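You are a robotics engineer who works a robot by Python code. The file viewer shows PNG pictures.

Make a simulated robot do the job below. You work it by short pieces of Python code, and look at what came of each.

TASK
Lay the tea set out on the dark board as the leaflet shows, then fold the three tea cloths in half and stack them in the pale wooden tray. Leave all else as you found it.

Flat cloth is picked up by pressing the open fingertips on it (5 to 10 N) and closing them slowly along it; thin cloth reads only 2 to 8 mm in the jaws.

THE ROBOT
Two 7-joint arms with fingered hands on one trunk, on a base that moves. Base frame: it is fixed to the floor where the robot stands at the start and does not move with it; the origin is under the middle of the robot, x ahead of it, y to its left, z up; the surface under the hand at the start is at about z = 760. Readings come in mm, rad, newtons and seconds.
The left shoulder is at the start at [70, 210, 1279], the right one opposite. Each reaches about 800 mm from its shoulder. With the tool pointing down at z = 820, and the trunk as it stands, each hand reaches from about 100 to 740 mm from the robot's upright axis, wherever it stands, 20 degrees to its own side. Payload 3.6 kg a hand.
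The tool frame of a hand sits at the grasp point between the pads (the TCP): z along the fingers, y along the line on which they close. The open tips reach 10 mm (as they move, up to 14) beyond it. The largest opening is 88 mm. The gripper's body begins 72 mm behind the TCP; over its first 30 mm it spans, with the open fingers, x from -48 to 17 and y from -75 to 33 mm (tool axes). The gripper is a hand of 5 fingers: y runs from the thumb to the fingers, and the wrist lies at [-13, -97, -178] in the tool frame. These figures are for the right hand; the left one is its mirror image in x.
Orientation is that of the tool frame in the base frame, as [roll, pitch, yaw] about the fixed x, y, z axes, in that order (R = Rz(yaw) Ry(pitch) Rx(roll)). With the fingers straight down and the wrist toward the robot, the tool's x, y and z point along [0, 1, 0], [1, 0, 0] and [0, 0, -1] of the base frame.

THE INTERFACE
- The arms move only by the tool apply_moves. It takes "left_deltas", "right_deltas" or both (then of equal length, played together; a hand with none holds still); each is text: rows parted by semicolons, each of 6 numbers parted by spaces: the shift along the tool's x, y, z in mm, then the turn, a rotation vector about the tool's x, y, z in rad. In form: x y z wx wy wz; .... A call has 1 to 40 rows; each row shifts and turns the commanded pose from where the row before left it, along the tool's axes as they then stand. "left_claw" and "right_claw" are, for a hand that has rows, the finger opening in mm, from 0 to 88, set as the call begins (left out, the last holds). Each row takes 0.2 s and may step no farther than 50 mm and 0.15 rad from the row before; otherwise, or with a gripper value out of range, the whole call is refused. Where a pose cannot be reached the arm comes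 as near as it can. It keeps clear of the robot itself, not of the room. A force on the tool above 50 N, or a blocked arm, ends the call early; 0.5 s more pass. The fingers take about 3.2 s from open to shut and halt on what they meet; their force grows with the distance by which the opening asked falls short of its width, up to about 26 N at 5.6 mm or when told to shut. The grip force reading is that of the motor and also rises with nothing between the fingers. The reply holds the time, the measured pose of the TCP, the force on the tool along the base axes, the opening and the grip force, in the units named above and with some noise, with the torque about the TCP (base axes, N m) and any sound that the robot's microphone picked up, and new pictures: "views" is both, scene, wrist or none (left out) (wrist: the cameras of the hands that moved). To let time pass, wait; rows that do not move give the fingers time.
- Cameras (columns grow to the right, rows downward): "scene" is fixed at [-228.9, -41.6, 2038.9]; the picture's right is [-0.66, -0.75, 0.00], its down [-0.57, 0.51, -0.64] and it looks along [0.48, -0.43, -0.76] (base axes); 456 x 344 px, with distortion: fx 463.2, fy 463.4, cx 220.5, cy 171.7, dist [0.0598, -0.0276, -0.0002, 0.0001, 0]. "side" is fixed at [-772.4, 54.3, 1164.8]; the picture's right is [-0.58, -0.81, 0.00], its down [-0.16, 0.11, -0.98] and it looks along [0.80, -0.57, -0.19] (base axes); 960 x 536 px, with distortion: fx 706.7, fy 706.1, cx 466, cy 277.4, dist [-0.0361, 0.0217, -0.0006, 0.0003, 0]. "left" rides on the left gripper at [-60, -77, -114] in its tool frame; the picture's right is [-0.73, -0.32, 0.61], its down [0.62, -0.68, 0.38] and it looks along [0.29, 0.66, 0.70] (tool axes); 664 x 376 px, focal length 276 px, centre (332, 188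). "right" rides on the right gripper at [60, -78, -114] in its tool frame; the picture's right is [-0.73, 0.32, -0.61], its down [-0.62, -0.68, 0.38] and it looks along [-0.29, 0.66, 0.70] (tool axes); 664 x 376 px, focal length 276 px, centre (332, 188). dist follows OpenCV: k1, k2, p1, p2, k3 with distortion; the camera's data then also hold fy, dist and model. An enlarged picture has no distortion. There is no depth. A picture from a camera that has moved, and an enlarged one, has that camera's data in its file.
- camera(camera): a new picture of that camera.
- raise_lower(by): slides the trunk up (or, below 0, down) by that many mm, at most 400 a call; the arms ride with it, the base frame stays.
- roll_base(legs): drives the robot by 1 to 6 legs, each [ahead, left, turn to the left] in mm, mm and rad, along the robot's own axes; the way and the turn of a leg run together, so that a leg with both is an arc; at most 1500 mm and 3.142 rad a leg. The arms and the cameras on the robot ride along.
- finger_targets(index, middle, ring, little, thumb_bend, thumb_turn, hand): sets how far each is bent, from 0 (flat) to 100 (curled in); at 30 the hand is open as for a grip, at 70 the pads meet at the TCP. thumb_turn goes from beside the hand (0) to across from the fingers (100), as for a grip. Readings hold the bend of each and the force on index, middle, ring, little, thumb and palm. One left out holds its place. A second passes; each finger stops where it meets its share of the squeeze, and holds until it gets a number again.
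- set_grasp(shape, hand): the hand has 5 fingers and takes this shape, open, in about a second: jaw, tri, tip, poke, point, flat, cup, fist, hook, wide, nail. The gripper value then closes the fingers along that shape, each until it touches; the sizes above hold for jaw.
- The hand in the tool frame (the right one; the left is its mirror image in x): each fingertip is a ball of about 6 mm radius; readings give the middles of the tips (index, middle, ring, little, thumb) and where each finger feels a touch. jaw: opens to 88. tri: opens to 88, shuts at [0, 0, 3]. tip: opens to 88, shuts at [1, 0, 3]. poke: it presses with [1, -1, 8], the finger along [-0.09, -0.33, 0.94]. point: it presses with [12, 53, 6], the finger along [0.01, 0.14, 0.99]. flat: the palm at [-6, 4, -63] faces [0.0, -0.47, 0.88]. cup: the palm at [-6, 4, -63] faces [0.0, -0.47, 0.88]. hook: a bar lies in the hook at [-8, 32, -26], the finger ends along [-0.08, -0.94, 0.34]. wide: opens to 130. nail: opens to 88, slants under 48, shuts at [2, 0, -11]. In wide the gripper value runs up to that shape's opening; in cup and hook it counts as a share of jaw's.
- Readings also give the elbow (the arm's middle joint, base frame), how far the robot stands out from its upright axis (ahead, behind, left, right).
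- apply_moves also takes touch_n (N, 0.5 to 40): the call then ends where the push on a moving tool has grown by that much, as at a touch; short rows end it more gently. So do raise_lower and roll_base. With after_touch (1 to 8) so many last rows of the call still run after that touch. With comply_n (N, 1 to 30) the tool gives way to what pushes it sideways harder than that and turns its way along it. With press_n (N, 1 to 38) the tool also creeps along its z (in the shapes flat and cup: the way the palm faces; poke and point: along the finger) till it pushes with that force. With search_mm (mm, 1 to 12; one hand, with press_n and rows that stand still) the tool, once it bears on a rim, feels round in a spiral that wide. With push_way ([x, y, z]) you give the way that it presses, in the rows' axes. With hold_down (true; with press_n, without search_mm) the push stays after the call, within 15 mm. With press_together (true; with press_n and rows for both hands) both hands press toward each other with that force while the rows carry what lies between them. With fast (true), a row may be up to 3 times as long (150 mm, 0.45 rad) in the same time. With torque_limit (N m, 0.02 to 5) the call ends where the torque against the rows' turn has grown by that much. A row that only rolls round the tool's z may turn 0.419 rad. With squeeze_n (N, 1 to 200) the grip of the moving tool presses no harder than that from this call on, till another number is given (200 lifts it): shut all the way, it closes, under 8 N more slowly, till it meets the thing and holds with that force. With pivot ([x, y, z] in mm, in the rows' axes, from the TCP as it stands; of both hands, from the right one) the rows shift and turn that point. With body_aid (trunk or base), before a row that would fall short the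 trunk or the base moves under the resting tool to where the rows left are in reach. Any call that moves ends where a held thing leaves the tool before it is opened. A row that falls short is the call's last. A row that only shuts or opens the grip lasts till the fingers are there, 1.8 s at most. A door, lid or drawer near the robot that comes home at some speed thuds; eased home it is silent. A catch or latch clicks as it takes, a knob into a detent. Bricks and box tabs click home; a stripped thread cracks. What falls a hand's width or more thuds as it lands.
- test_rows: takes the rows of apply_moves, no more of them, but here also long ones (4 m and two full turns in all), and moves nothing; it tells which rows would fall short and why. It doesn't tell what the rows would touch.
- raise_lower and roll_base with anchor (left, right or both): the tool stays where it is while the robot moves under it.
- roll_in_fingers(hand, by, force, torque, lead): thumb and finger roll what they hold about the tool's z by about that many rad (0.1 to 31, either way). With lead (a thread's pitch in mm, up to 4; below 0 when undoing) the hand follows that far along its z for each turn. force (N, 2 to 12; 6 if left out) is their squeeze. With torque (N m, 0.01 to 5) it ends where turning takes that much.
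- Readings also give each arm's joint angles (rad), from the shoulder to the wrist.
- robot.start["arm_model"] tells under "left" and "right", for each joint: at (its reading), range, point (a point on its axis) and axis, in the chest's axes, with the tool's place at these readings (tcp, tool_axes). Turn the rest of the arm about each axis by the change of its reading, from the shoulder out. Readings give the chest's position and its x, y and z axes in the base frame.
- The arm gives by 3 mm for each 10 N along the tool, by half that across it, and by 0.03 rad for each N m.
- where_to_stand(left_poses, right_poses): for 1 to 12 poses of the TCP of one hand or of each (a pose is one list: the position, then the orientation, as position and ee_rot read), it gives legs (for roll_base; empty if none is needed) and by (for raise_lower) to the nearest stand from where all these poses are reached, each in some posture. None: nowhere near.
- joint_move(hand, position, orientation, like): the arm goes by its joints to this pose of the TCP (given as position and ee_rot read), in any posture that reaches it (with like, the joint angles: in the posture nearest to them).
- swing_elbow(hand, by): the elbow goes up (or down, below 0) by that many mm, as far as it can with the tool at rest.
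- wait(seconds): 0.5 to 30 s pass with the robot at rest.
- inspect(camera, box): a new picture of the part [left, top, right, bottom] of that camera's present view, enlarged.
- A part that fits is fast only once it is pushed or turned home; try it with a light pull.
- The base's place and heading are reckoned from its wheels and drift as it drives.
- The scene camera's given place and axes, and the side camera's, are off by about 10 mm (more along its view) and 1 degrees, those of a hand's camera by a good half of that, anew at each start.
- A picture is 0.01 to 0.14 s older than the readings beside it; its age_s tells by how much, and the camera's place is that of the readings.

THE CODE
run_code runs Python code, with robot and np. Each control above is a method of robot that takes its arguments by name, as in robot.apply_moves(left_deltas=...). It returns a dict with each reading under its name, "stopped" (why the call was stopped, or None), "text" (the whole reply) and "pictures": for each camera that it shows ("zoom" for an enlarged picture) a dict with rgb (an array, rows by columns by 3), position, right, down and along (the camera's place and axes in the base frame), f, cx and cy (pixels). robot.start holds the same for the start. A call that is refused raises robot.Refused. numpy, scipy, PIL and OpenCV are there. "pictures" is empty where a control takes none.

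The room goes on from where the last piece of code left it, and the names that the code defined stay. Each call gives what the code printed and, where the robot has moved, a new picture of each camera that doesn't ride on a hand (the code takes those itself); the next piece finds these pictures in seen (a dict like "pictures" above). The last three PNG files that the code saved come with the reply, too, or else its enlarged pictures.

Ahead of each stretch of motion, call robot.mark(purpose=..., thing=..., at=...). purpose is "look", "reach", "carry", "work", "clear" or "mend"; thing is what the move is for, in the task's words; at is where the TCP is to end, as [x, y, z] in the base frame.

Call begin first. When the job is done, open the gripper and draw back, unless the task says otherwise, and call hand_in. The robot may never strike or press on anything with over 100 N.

Request:
begin()

```text
The code runs in /workdir/runs/start0.
time_s: 0.0
left_position: [547.4, -58.6, 916.3]
left_ee_rot: [3.14, -0.003, 1.571]
left_force: [0.0, 0.0, 0.0]
left_torque: [0.0, 0.0, 0.0]
left_grip_width: 87.6
left_gripper_force: 0.1
left_shape: jaw
left_bend: [30.0, 30.0, 30.0, 30.0, 30.0, 97.0]
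left_finger forces: [0.0, 0.0, 0.1, 0.1, 0.1, 0.0]
left_fingertips: [[-5.3, 49.5, 1.5], [9.2, 50.1, 2.7], [22.9, 50.0, 0.0], [36.3, 48.3, -16.9], [0.3, -50.3, 0.8]]
left_joint angles: [0.939, 0.122, -1.328, 1.419, 0.318, -1.382, 1.255]
left_elbow: [323.0, 220.0, 1103.0]
right_position: [215.5, -645.2, 1008.4]
right_ee_rot: [3.142, 0.0, 1.571]
right_force: [0.0, 0.0, 0.0]
right_torque: [0.0, 0.0, 0.0]
right_grip_width: 87.6
right_gripper_force: 0.1
right_shape: jaw
right_bend: [30.0, 30.0, 30.0, 30.0, 30.0, 97.0]
right_finger forces: [0.0, 0.0, 0.0, 0.0, 0.1, 0.0]
right_fingertips: [[4.7, 48.9, 2.1], [-9.3, 50.3, 2.8], [-22.7, 49.2, -0.5], [-36.0, 47.6, -15.7], [0.2, -49.8, 1.1]]
right_joint angles: [0.209, 2.131, -1.489, 1.609, 0.674, 0.613, 1.038]
right_elbow: [43.0, -485.0, 1415.0]
trunk travel left (down, up): [-814.0, 126.0]
robot x, y, heading: [0.1, 3.4, 0.003]
stands out: [610.0, 270.0, 280.0, 710.0]
chest position: [2.3, -2.7, 1278.6]
chest axes: [[1.0, 0.0, -0.0018], [0.0, 1.0, 0.0021], [0.0018, -0.0021, 1.0]]
at 0 s; pictures: scene, side
```

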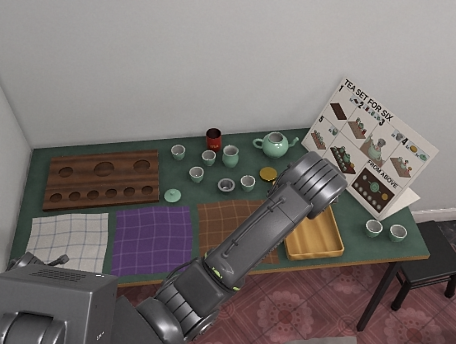

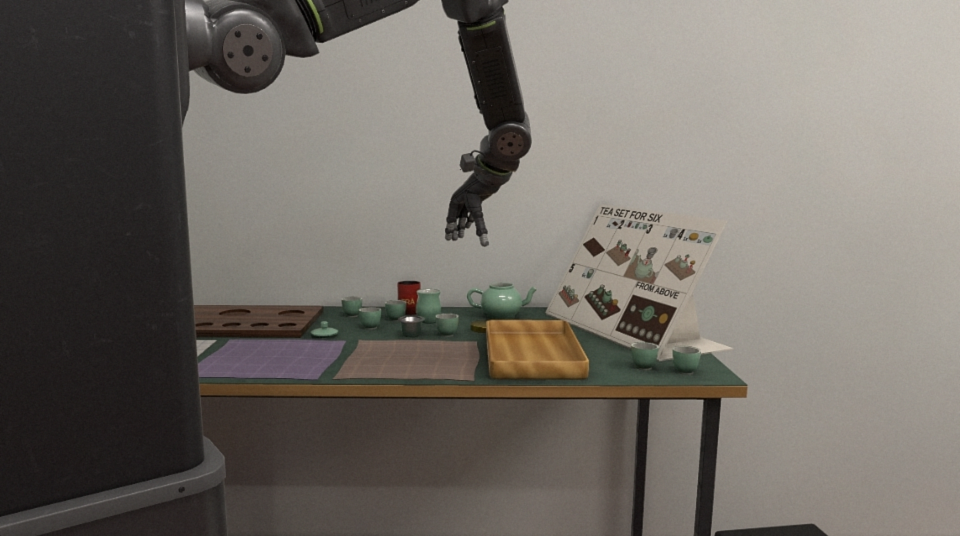

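```python
print(robot.start.keys())
print(robot.start['text'])
for k,v in robot.start['pictures'].items(): print(k,{a:b for a,b in v.items() if a!='rgb'})
print(robot.start['arm_model'])
from PIL import Image
r=robot.inspect(camera='side',box=[540,195,740,365])
print(r['text']); print({a:b for a,b in r['pictures']['zoom'].items() if a!='rgb'}, r['pictures']['zoom']['rgb'].shape)
r=robot.inspect(camera='scene',box=[295,70,445,225])
```

```text
dict_keys(['stopped', 'text', 'time_s', 'left_position', 'left_ee_rot', 'left_force', 'left_torque', 'left_grip_width', 'left_gripper_force', 'left_shape', 'left_bend', 'left_finger forces', 'left_fingertips', 'left_joint angles', 'left_elbow', 'right_position', 'right_ee_rot', 'right_force', 'right_torque', 'right_grip_width', 'right_gripper_force', 'right_shape', 'right_bend', 'right_finger forces', 'right_fingertips', 'right_joint angles', 'right_elbow', 'trunk travel left (down, up)', 'robot x, y, heading', 'stands out', 'chest position', 'chest axes', 'pictures', 'arm_model'])
time_s: 0.0
left_position: [547.4, -58.6, 916.3]
left_ee_rot: [3.14, -0.003, 1.571]
left_force: [0.0, 0.0, 0.0]
left_torque: [0.0, 0.0, 0.0]
left_grip_width: 87.6
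left_gripper_force: 0.1
left_shape: jaw
left_bend: [30.0, 30.0, 30.0, 30.0, 30.0, 97.0]
left_finger forces: [0.0, 0.0, 0.1, 0.1, 0.1, 0.0]
left_fingertips: [[-5.3, 49.5, 1.5], [9.2, 50.1, 2.7], [22.9, 50.0, 0.0], [36.3, 48.3, -16.9], [0.3, -50.3, 0.8]]
left_joint angles: [0.939, 0.122, -1.328, 1.419, 0.318, -1.382, 1.255]
left_elbow: [323.0, 220.0, 1103.0]
right_position: [215.5, -645.2, 1008.4]
right_ee_rot: [3.142, 0.0, 1.571]
right_force: [0.0, 0.0, 0.0]
right_torque: [0.0, 0.0, 0.0]
right_grip_width: 87.6
right_gripper_force: 0.1
right_shape: jaw
right_bend: [30.0, 30.0, 30.0, 30.0, 30.0, 97.0]
right_finger forces: [0.0, 0.0, 0.0, 0.0, 0.1, 0.0]
right_fingertips: [[4.7, 48.9, 2.1], [-9.3, 50.3, 2.8], [-22.7, 49.2, -0.5], [-36.0, 47.6, -15.7], [0.2, -49.8, 1.1]]
right_joint angles: [0.209, 2.131, -1.489, 1.609, 0.674, 0.613, 1.038]
right_elbow: [43.0, -485.0, 1415.0]
trunk travel left (down, up): [-814.0, 126.0]
robot x, y, heading: [0.1, 3.4, 0.003]
stands out: [610.0, 270.0, 280.0, 710.0]
chest position: [2.3, -2.7, 1278.6]
chest axes: [[1.0, 0.0, -0.0018], [0.0, 1.0, 0.0021], [0.0018, -0.0021, 1.0]]
scene {'position': array([-228.9,  -41.6, 2038.9]), 'right': array([-0.6617, -0.7498,  0.    ]), 'down': array([-0.5732,  0.5058, -0.6447]), 'along': array([ 0.4834, -0.4266, -0.7645]), 'f': 463.2, 'cx': 220.5, 'cy': 171.7, 'fy': 463.4, 'dist': array([ 0.0598, -0.0276, -0.0002,  0.0001,  0.    ]), 'model': 'radial', 'age_s': 0.03}
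right {'position': array([ 138.5, -585.7, 1122.3]), 'right': array([ 0.3232, -0.7259,  0.6072]), 'down': array([-0.6815, -0.6237, -0.3828]), 'along': array([ 0.6565, -0.2901, -0.6962]), 'f': 276.5, 'cx': 332.0, 'cy': 188.0, 'age_s': 0.046}
left {'position': array([ 470.8, -120. , 1028.9]), 'right': array([-0.3226, -0.7239, -0.6099]), 'down': array([-0.6807,  0.6251, -0.3818]), 'along': array([ 0.6576,  0.292 , -0.6945]), 'f': 276.5, 'cx': 332.0, 'cy': 188.0, 'age_s': 0.029}
side {'position': array([-772.4,   54.3, 1164.8]), 'right': array([-0.5809, -0.814 ,  0.    ]), 'down': array([-0.1558,  0.1112, -0.9815]), 'along': array([ 0.7989, -0.5702, -0.1914]), 'f': 706.7, 'cx': 466.0, 'cy': 277.4, 'fy': 706.1, 'dist': array([-0.0361,  0.0217, -0.0006,  0.0003,  0.    ]), 'model': 'radial', 'age_s': 0.044}
{'left': {'at': [0.93951, 0.12287, -1.3282, 1.41948, 0.31713, -1.383, 1.25454], 'range': [[-1.15192, 2.96706], [-0.40143, 2.56563], [-2.56563, 2.56563], [0.03491, 2.51327], [-2.86234, 2.86234], [-1.41372, 1.41372], [-3.00197, 3.00197]], 'point': [[67.7, 145.1, 0.0], [67.7, 213.0, -0.2], [141.5, 224.2, -54.0], [320.7, 222.2, -175.8], [375.9, 142.9, -189.8], [446.4, -42.1, -182.5], [479.7, -42.1, -226.3]], 'axis': [[0.0, -1.0, 0.0021], [0.5888, 0.0017, 0.8083], [-0.8022, -0.1213, 0.5846], [-0.5477, -0.2402, -0.8014], [-0.3558, 0.9338, -0.0367], [-0.7565, -0.3108, -0.5754], [-0.6055, 0.0005, 0.7958]], 'slides': [False, False, False, False, False, False, False], 'tcp': [544.1, -54.8, -359.9], 'tool_axes': [[0.0004, 1.0, -0.0003], [1.0, -0.0004, 0.0046], [0.0046, -0.0003, -1.0]]}, 'right': {'at': [0.20996, 2.13175, -1.48807, 1.60972, 0.6737, 0.61244, 1.03882], 'range': [[-1.15192, 2.96706], [-0.40143, 2.56563], [-2.56563, 2.56563], [0.03491, 2.51327], [-2.86234, 2.86234], [-1.41372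, 1.41372], [-3.00197, 3.00197]], 'point': [[67.7, -139.7, 0.6], [67.7, -207.6, 0.7], [57.4, -285.4, 48.7], [40.9, -482.5, 137.3], [62.4, -554.2, 74.6], [114.4, -652.9, -89.0], [147.6, -653.0, -132.8]], 'axis': [[0.0, -1.0, 0.0021], [-0.9777, -0.0004, -0.2101], [-0.1118, -0.8457, 0.5219], [0.9596, 0.0446, 0.2778], [0.2623, -0.4985, -0.8262], [0.6865, -0.5053, 0.5229], [0.6045, -0.003, -0.7966]], 'slides': [False, False, False, False, False, False, False], 'tcp': [211.8, -640.9, -266.6], 'tool_axes': [[0.0, 1.0, -0.0037], [1.0, 0.0, 0.0033], [0.0033, -0.0037, -1.0]]}}
3.14 times; it has an f, cx and cy of its own
{'position': array([-772.4,   54.3, 1164.8]), 'right': array([-0.5809, -0.814 ,  0.    ]), 'down': array([-0.1558,  0.1112, -0.9815]), 'along': array([ 0.7989, -0.5702, -0.1914]), 'f': 2221.4, 'cx': -69.4, 'cy': 260.1, 'age_s': 0.044} (538, 960, 3)
at 0 s; pictures: 002_zoom.png, 003_zoom.png
```

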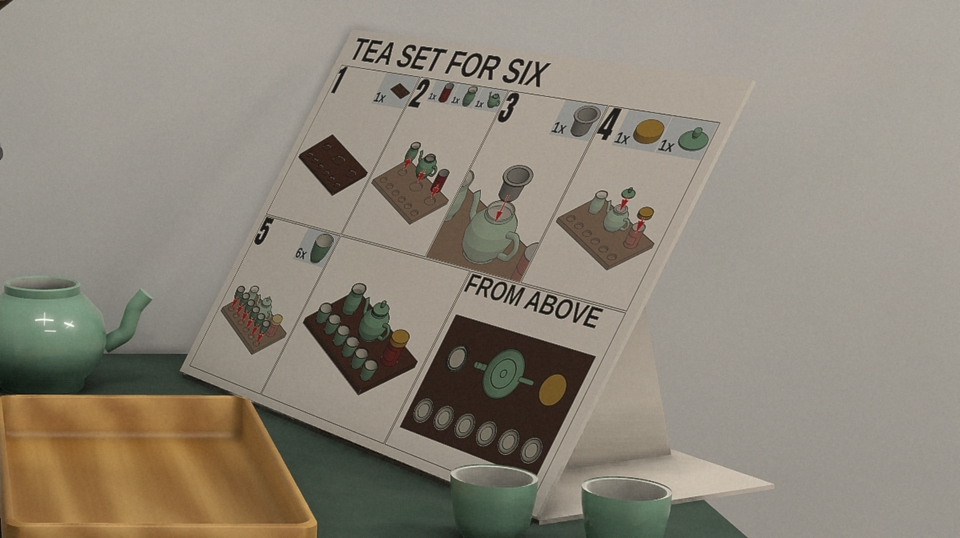

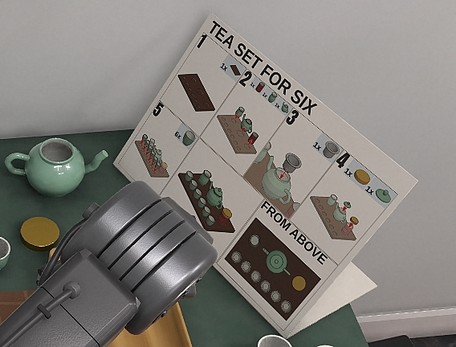

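```python
from PIL import Image
def zoom(cam,box,name=None):
    r=robot.inspect(camera=cam,box=box)
    p=r['pictures']['zoom']
    if name: Image.fromarray(p['rgb']).save(name)
    return p
z1=zoom('side',[560,205,680,295],'a.png')
z2=zoom('side',[640,215,740,295],'b.png')
z3=zoom('side',[560,270,700,350],'c.png')
```

```text
at 0 s; pictures: a.png, b.png, c.png
```

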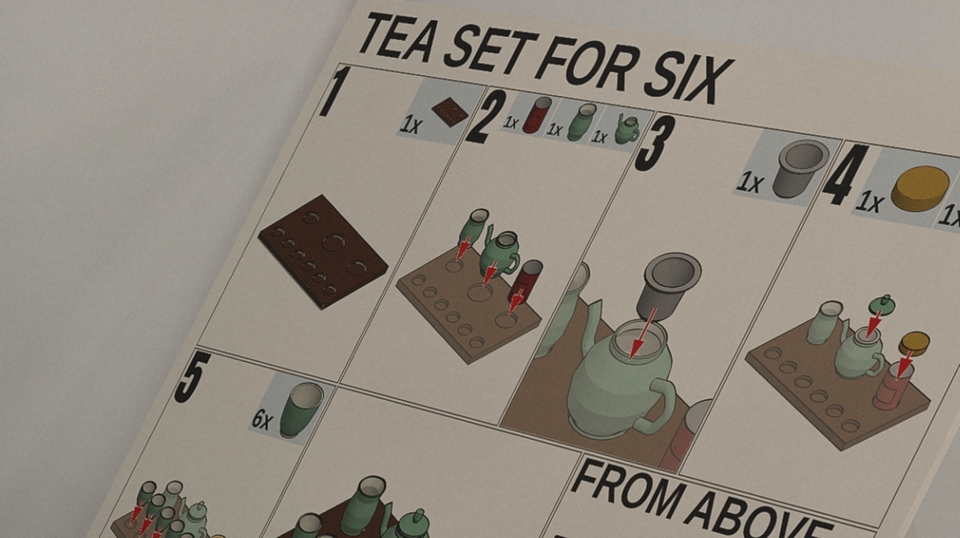

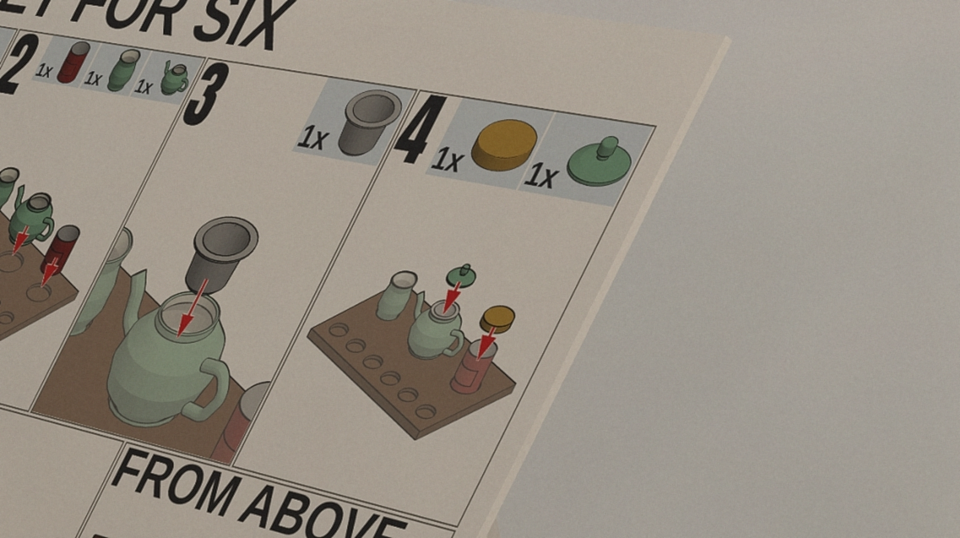

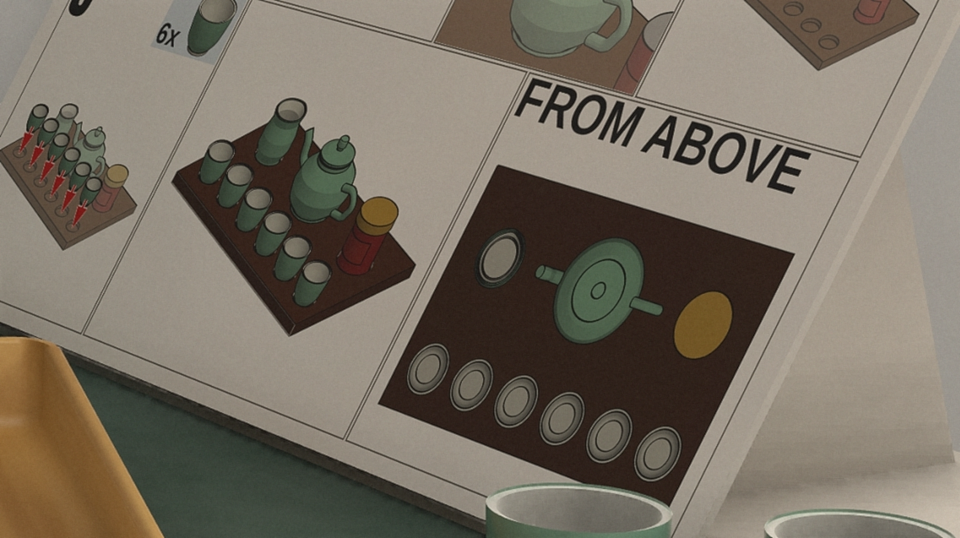

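```python
z1=zoom('scene',[150,115,310,215],'a.png')
z2=zoom('side',[300,270,550,350],'b.png')
z3=zoom('scene',[20,135,190,235],'c.png')
for z in (z1,z2,z3): print(z['rgb'].shape,z['f'],z['cx'],z['cy'])
```

```text
(347, 456, 3) 1322.6 200.8 192.4
(538, 960, 3) 2709.0 637.7 143.3
(347, 456, 3) 1256.8 538.4 137.3
at 0 s; pictures: a.png, b.png, c.png
```

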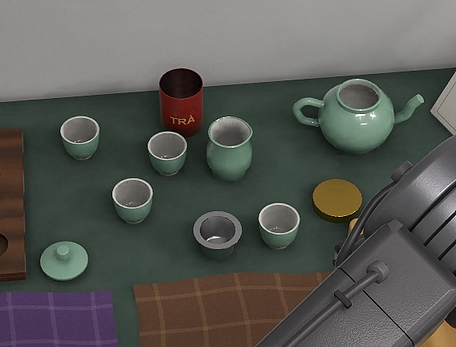

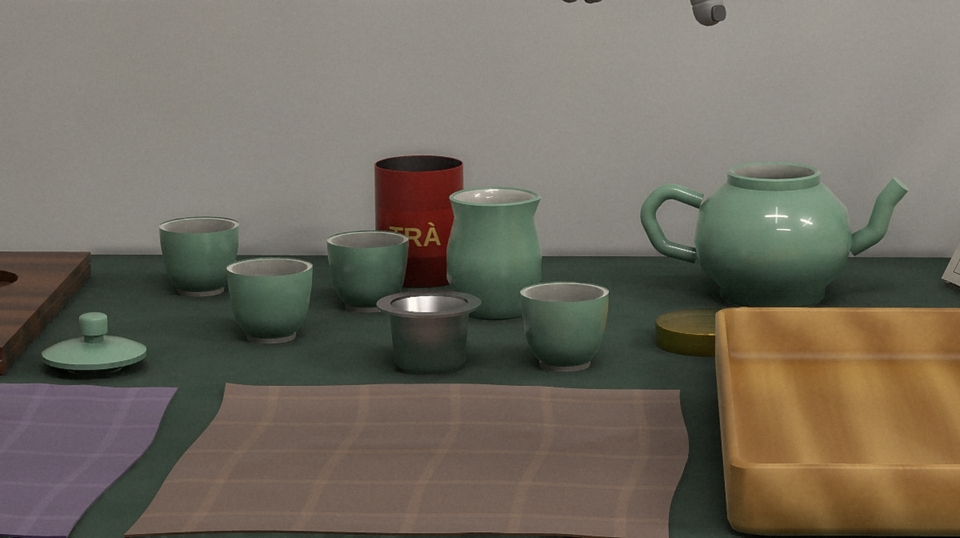

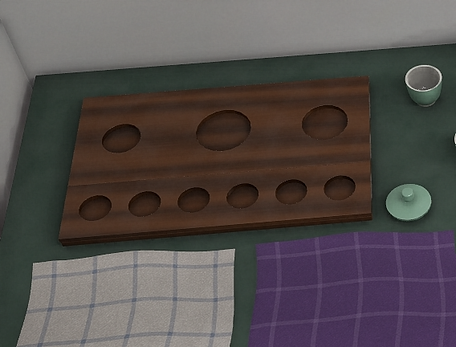

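```python
def cam(c,name=None):
    r=robot.camera(camera=c); p=r['pictures'][c]
    if name: Image.fromarray(p['rgb']).save(name)
    return p
L0=cam('left','a.png'); R0=cam('right','b.png')
S0=cam('scene'); Image.fromarray(S0['rgb']).resize((456*3,344*3),Image.LANCZOS).save('c.png')
```

```text
at 0 s; pictures: a.png, b.png, c.png
```

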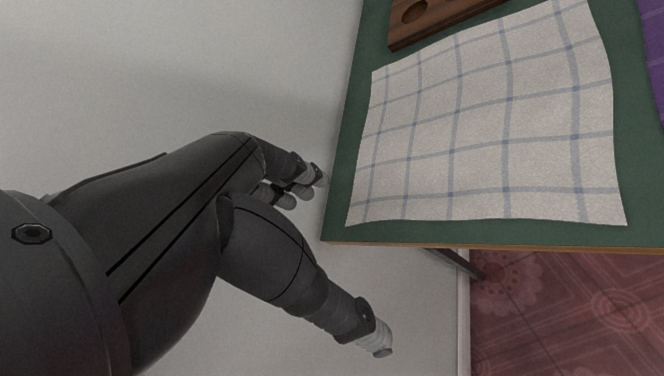

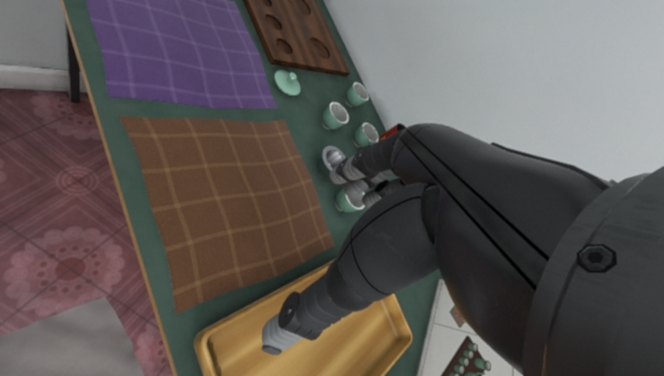

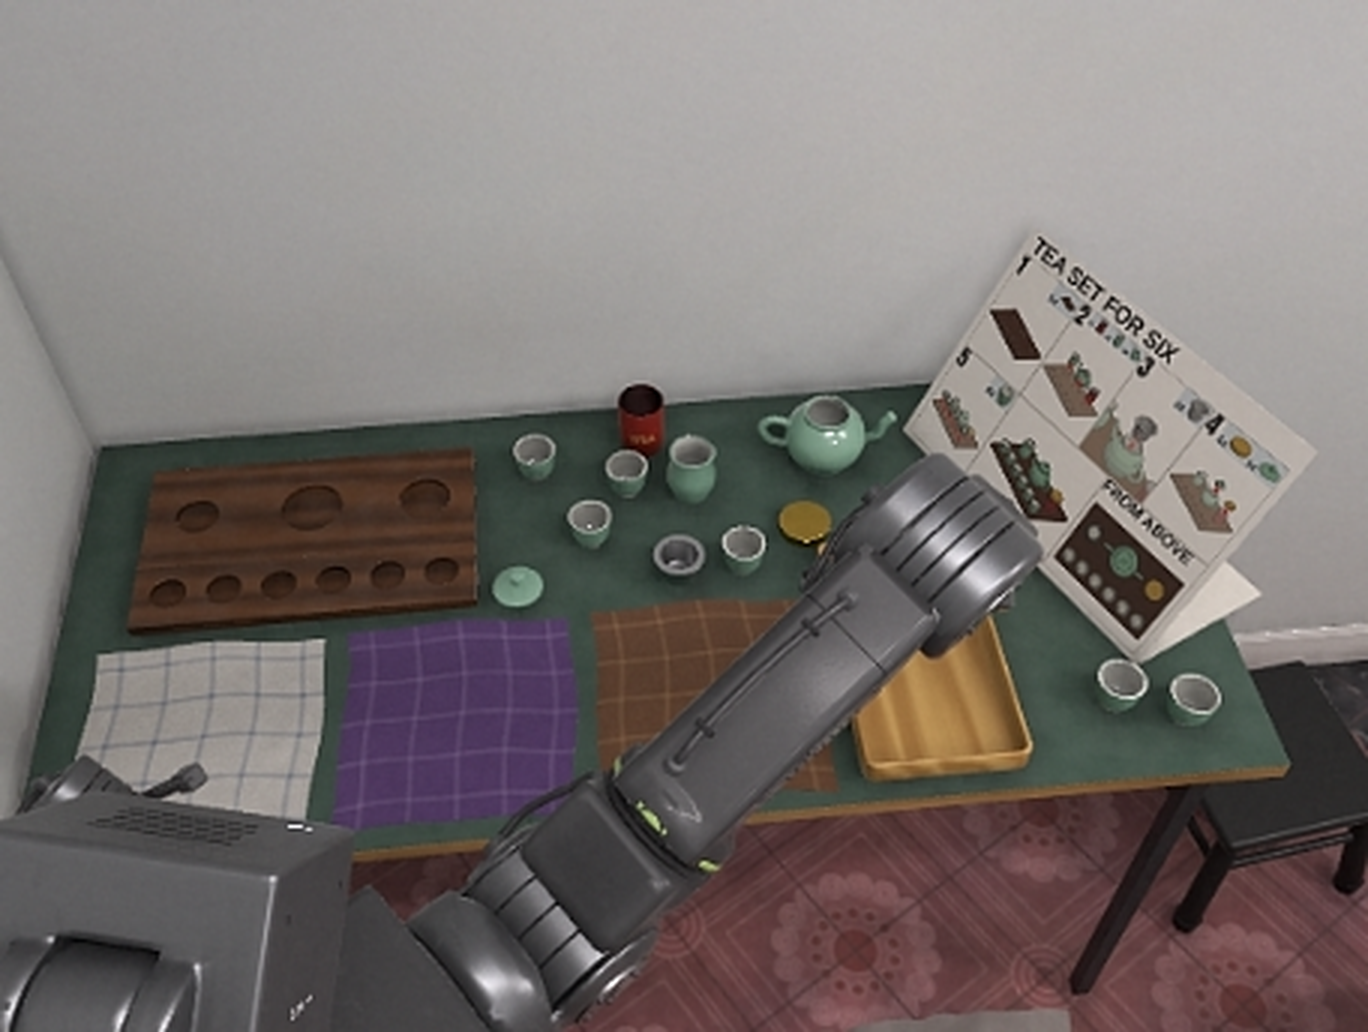

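```python
import cv2
from scipy.spatial.transform import Rotation as Rot
np.set_printoptions(precision=1,suppress=True,linewidth=160)
def ray(p,u,v):
    fx=p['f']; fy=p.get('fy',fx)
    if 'dist' in p and p['dist'] is not None:
        K=np.array([[fx,0,p['cx']],[0,fy,p['cy']],[0,0,1.]])
        x,y=cv2.undistortPoints(np.array([[[u,v]]],float),K,np.array(p['dist'],float))[0,0]
    else:
        x=(u-p['cx'])/fx; y=(v-p['cy'])/fy
    d=x*np.array(p['right'])+y*np.array(p['down'])+np.array(p['along'])
    return np.array(p['position'],float), d/np.linalg.norm(d)
def hit(p,u,v,z):
    o,d=ray(p,u,v); return o+d*(z-o[2])/d[2]
def proj(p,X):
    X=np.atleast_2d(np.array(X,float))-np.array(p['position'])
    c=np.stack([X@np.array(p['right']),X@np.array(p['down']),X@np.array(p['along'])],1)
    x=c[:,0]/c[:,2]; y=c[:,1]/c[:,2]
    if 'dist' in p and p['dist'] is not None:
        k1,k2,p1,p2,k3=p['dist']; r2=x*x+y*y; s=1+k1*r2+k2*r2*r2+k3*r2**3
        x,y=x*s+2*p1*x*y+p2*(r2+2*x*x), y*s+p1*(r2+2*y*y)+2*p2*x*y
    return np.stack([x*p['f']+p['cx'],y*p.get('fy',p['f'])+p['cy']],1)
def tri(obs):
    A=np.zeros((3,3)); b=np.zeros(3); rs=[ray(*o) for o in obs]
    for o,d in rs:
        M=np.eye(3)-np.outer(d,d); A+=M; b+=M@o
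    X=np.linalg.solve(A,b)
    return X,[round(float(np.linalg.norm((np.eye(3)-np.outer(d,d))@(X-o))),1) for o,d in rs]
D0=cam('side')
pts={'tableFR':(1288,767),'tableBL':(100,447),'tableF':(355,851),'tableB':(930,384),'tableL':(28,790),'boardFL':(130,629),'boardFR':(476,599),'boardBR':(472,450),'boardBL':(155,473),
'wBL':(97,655),'wBR':(326,639),'pBL':(349,633),'pBR':(567,619),'pFL':(332,826),'bBL':(594,612),'bFR':(838,790),'trayFL':(865,779),'trayFR':(1028,766),'lid':(518,586),'cupA':(1120,695),'cupB':(1192,710),'pot':(826,460),'caddy':(642,445)}
for k,(u,v) in pts.items(): print(k,hit(S0,u/3-.33,v/3-.33,760))
print('side corner',hit(D0,747,385,760), tri([(S0,1288/3,767/3),(D0,747,385)]))
print('left', hit(L0,321,240,760),hit(L0,345,226,760),hit(L0,627,225,760),hit(L0,372,71,760))
print('right', hit(R0,121,116,760),hit(R0,177,314,760),hit(R0,286,121,760),hit(R0,336,245,760))
```

```text
tableFR [ -102.5 -1015.6   760. ]
tableBL [1127.4 -304.6  760. ]
tableF [ 455.4 -237.1  760. ]
tableB [  517.8 -1166.    760. ]
tableL [734.2 -27.3 760. ]
boardFL [ 849.9 -199.6  760. ]
boardFR [ 628. -513.  760.]
boardBR [ 818.8 -648.   760. ]
boardBL [1043.5 -334.1  760. ]
wBL [ 841.7 -156.2  760. ]
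wBR [ 693.8 -354.8  760. ]
pBL [ 683.8 -378.4  760. ]
pBR [ 537.1 -573.3  760. ]
pFL [ 493.9 -235.   760. ]
bBL [ 524.4 -602.5  760. ]
bFR [ 183.7 -646.7  760. ]
trayFL [ 174.1 -676.9  760. ]
trayFR [  73.3 -815.4  760. ]
lid [ 611.  -560.4  760. ]
cupA [  63.7 -958.4  760. ]
cupB [    2.2 -1000.2   760. ]
pot [ 513.5 -968.3  760. ]
caddy [ 684.5 -813.3  760. ]
side corner [-130.  -985.8  760. ] (array([ -102.5, -1029. ,   742.8]), [0.7, 0.7])
left [667.4  38.9 760. ] [661.1  -0.8 760. ] [ 513.6 -196.4  760. ] [ 860.  -153.4  760. ]
right [ 339.3 -440.   760. ] [ 187.8 -635.8  760. ] [ 533.4 -595.1  760. ] [ 384.7 -788.6  760. ]
at 0 s; pictures: none, as the robot has not moved
```

```python
SZ={'scene':(456,344),'side':(960,536),'left':(664,376),'right':(664,376)}
def hires(c,box=None,s=4):
    W,H=SZ[c]; base=cam(c)
    if box is None: box=[0,0,W,H]
    tw,th=W/s,H/s
    f=base['f']*s; cx=(base['cx']-box[0])*s; cy=(base['cy']-box[1])*s
    OW,OH=int((box[2]-box[0])*s),int((box[3]-box[1])*s)
    acc=np.zeros((OH,OW,3),np.float32); wt=np.zeros((OH,OW),np.float32)
    nx=max(1,int(np.ceil((box[2]-box[0]-tw)/(tw*.9)))+1); ny=max(1,int(np.ceil((box[3]-box[1]-th)/(th*.9)))+1)
    for x0 in np.linspace(box[0],max(box[0],box[2]-tw),nx):
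        for y0 in np.linspace(box[1],max(box[1],box[3]-th),ny):
            x0=min(x0,W-tw); y0=min(y0,H-th)
            p=zoom(c,[float(x0),float(y0),float(x0+tw),float(y0+th)])
            k=f/p['f']; M=np.array([[k,0,cx-k*p['cx']],[0,k,cy-k*p['cy']]])
            h,w=p['rgb'].shape[:2]
            m=np.minimum.outer(np.minimum(np.arange(h),np.arange(h)[::-1]),np.minimum(np.arange(w),np.arange(w)[::-1])).astype(np.float32).clip(0,20)**2+1e-3
            m[:1]=0;m[-1:]=0;m[:,:1]=0;m[:,-1:]=0
            mw=cv2.warpAffine(m,M,(OW,OH))
            acc+=cv2.warpAffine(p['rgb'].astype(np.float32),M,(OW,OH),flags=cv2.INTER_CUBIC,borderMode=cv2.BORDER_REPLICATE)*mw[...,None]; wt+=mw
    out=(acc/np.maximum(wt,1e-6)[...,None]).clip(0,255).astype(np.uint8)
    return dict(rgb=out,position=np.array(p['position']),right=np.array(p['right']),down=np.array(p['down']),along=np.array(p['along']),f=f,cx=cx,cy=cy,cam=c)
def save(im,name):
    Image.fromarray(im['rgb'] if isinstance(im,dict) else im).save(name)
import time
t=time.time()
HS=hires('scene',[0,110,456,300],s=5); print(time.time()-t,HS['rgb'].shape)
save(HS['rgb'][:,:1200],'a.png'); save(HS['rgb'][:,1000:2200],'b.png')
```

```text
15.95796251296997 (950, 2280, 3)
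at 0 s; pictures: a.png, b.png
```

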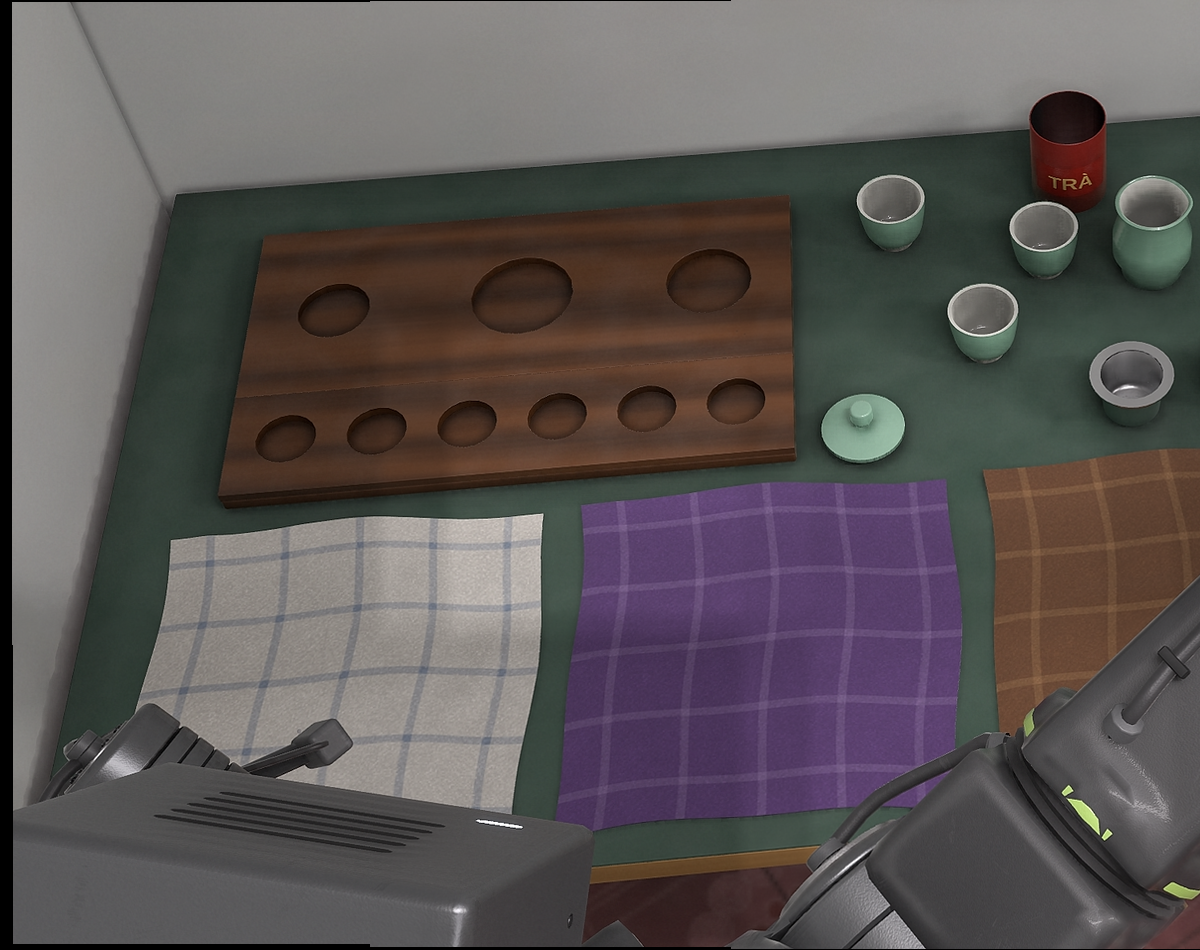

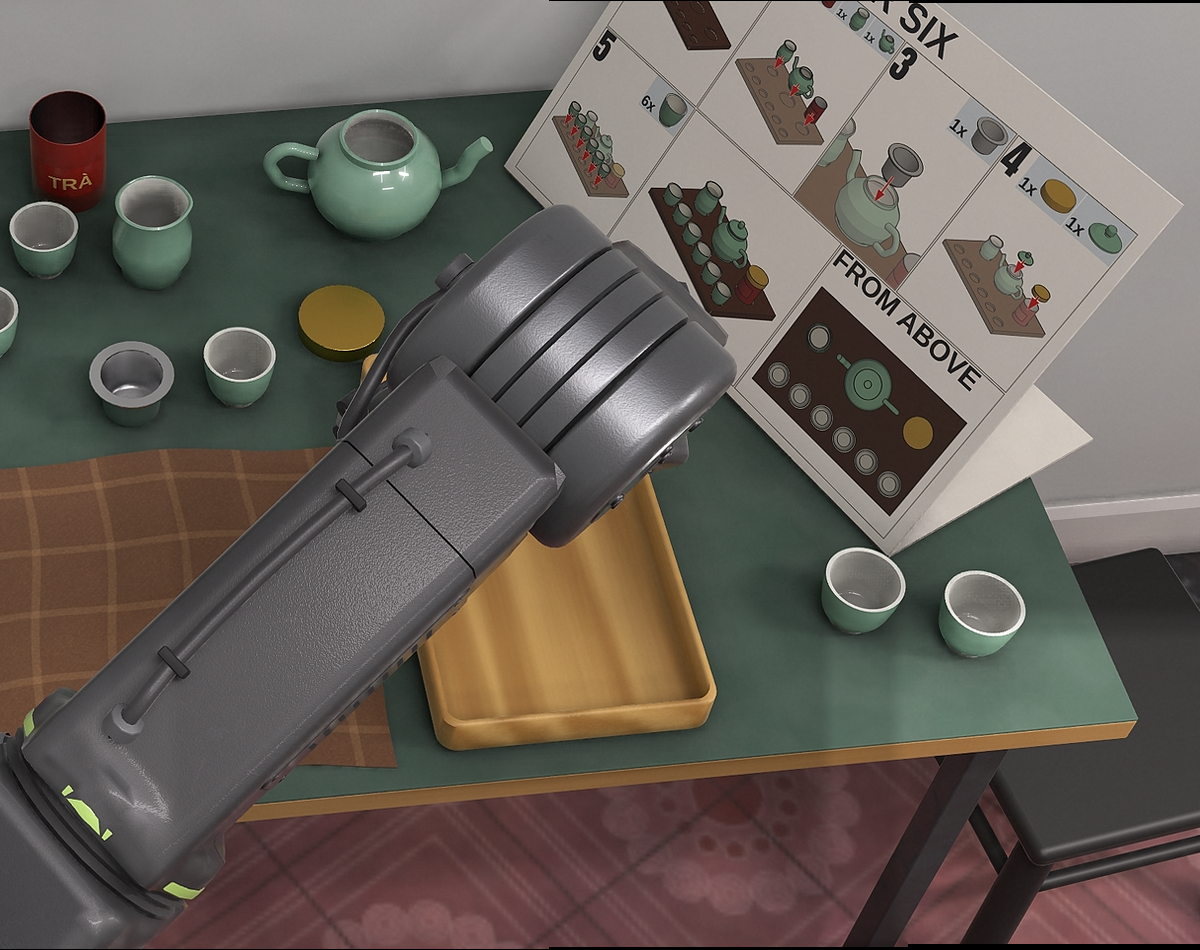

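```python
HD=hires('side',[180,180,780,420],s=4); print(HD['rgb'].shape)
save(HD['rgb'][:,:1300],'a.png'); save(HD['rgb'][:,1100:2400],'b.png')
HL=hires('left',s=3); HR=hires('right',s=3)
```

```text
(960, 2400, 3)
at 0 s; pictures: a.png, b.png
```

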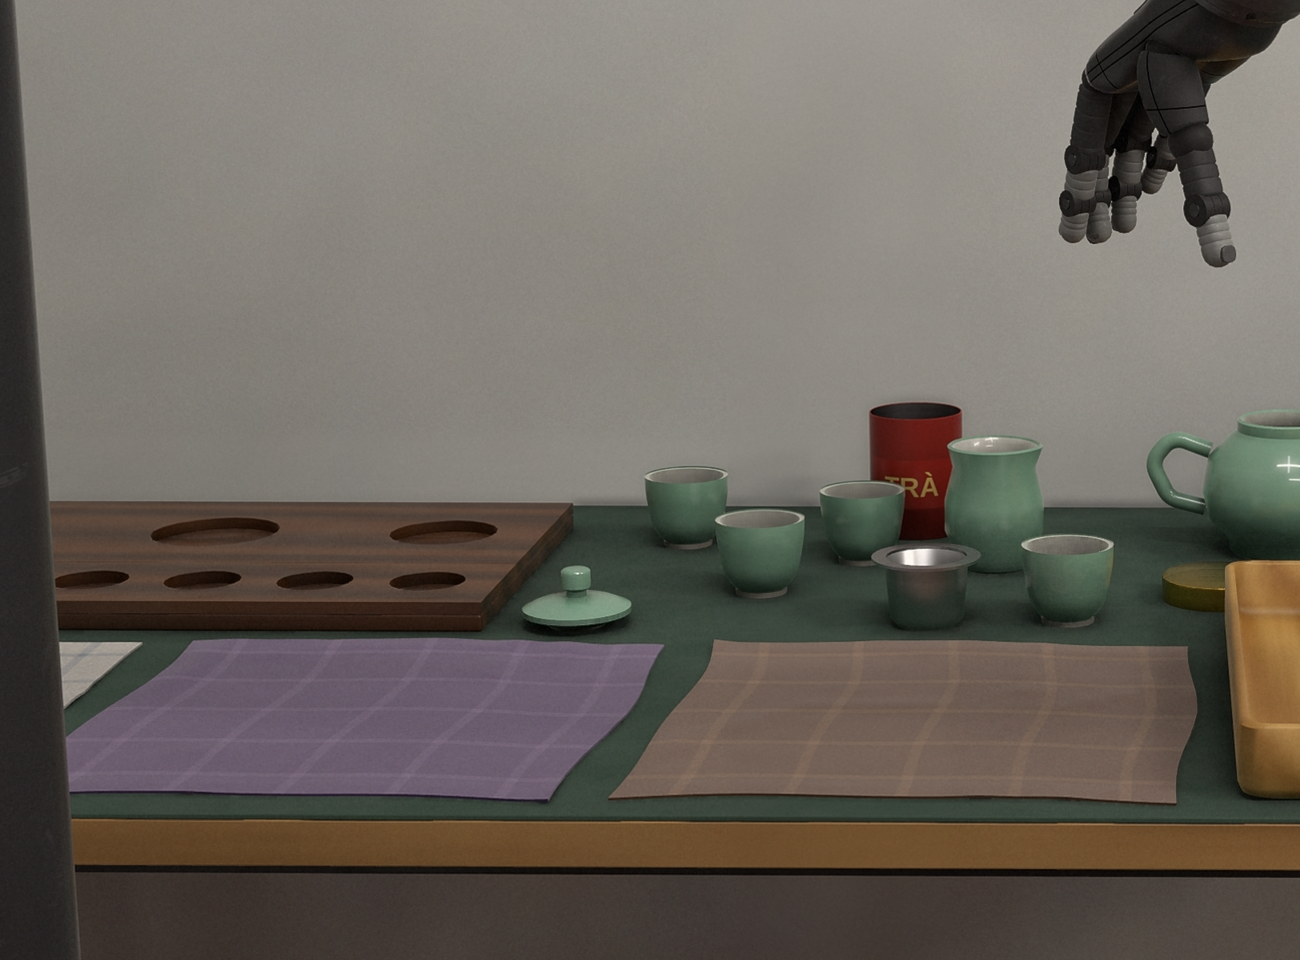

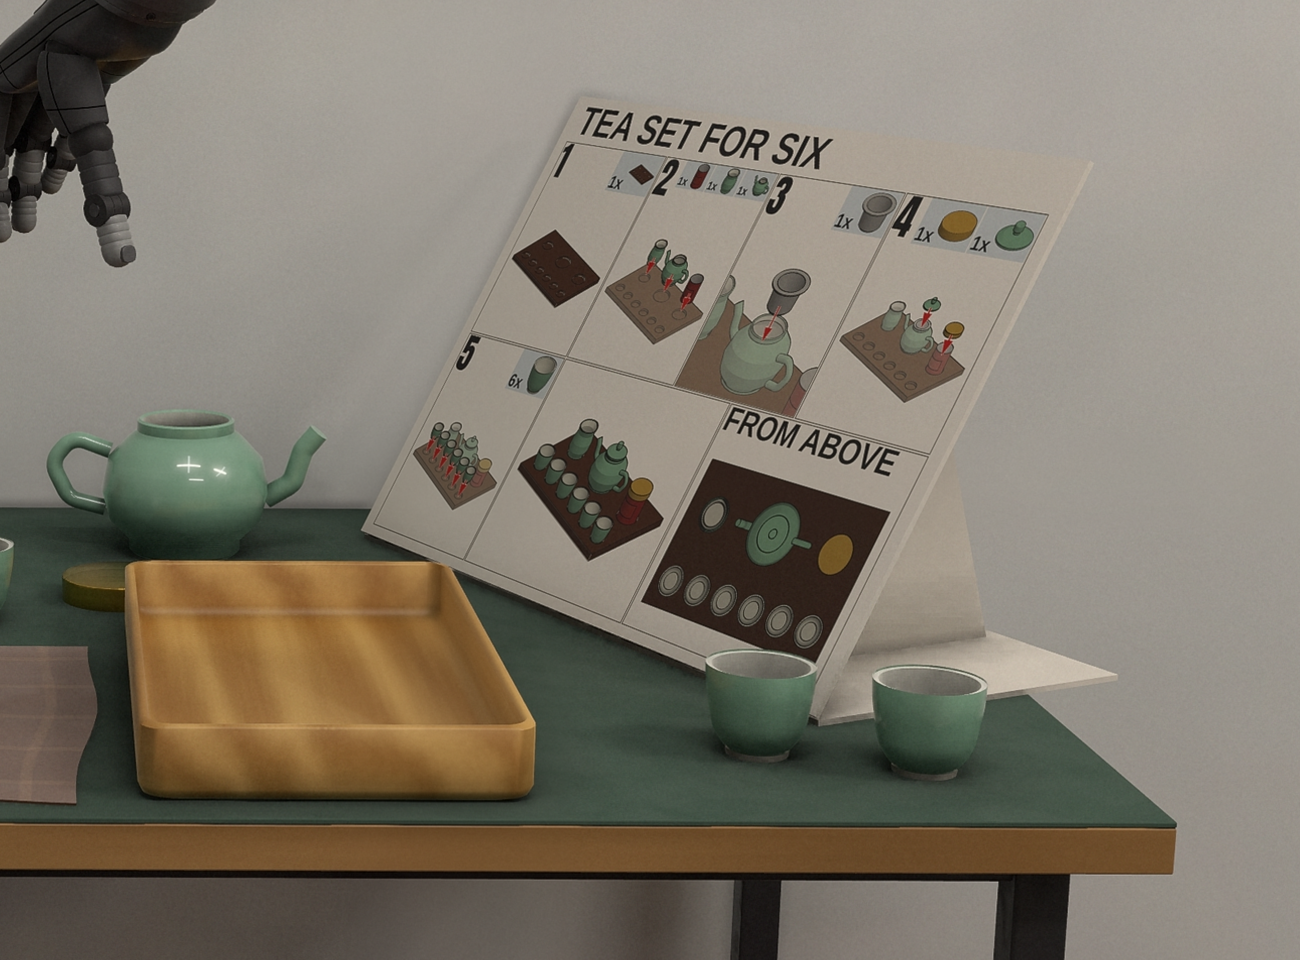

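```python
save(HL['rgb'][:,700:],'a.png'); save(HR['rgb'][:,:1400],'b.png')
```

```text
at 0 s; pictures: a.png, b.png
```

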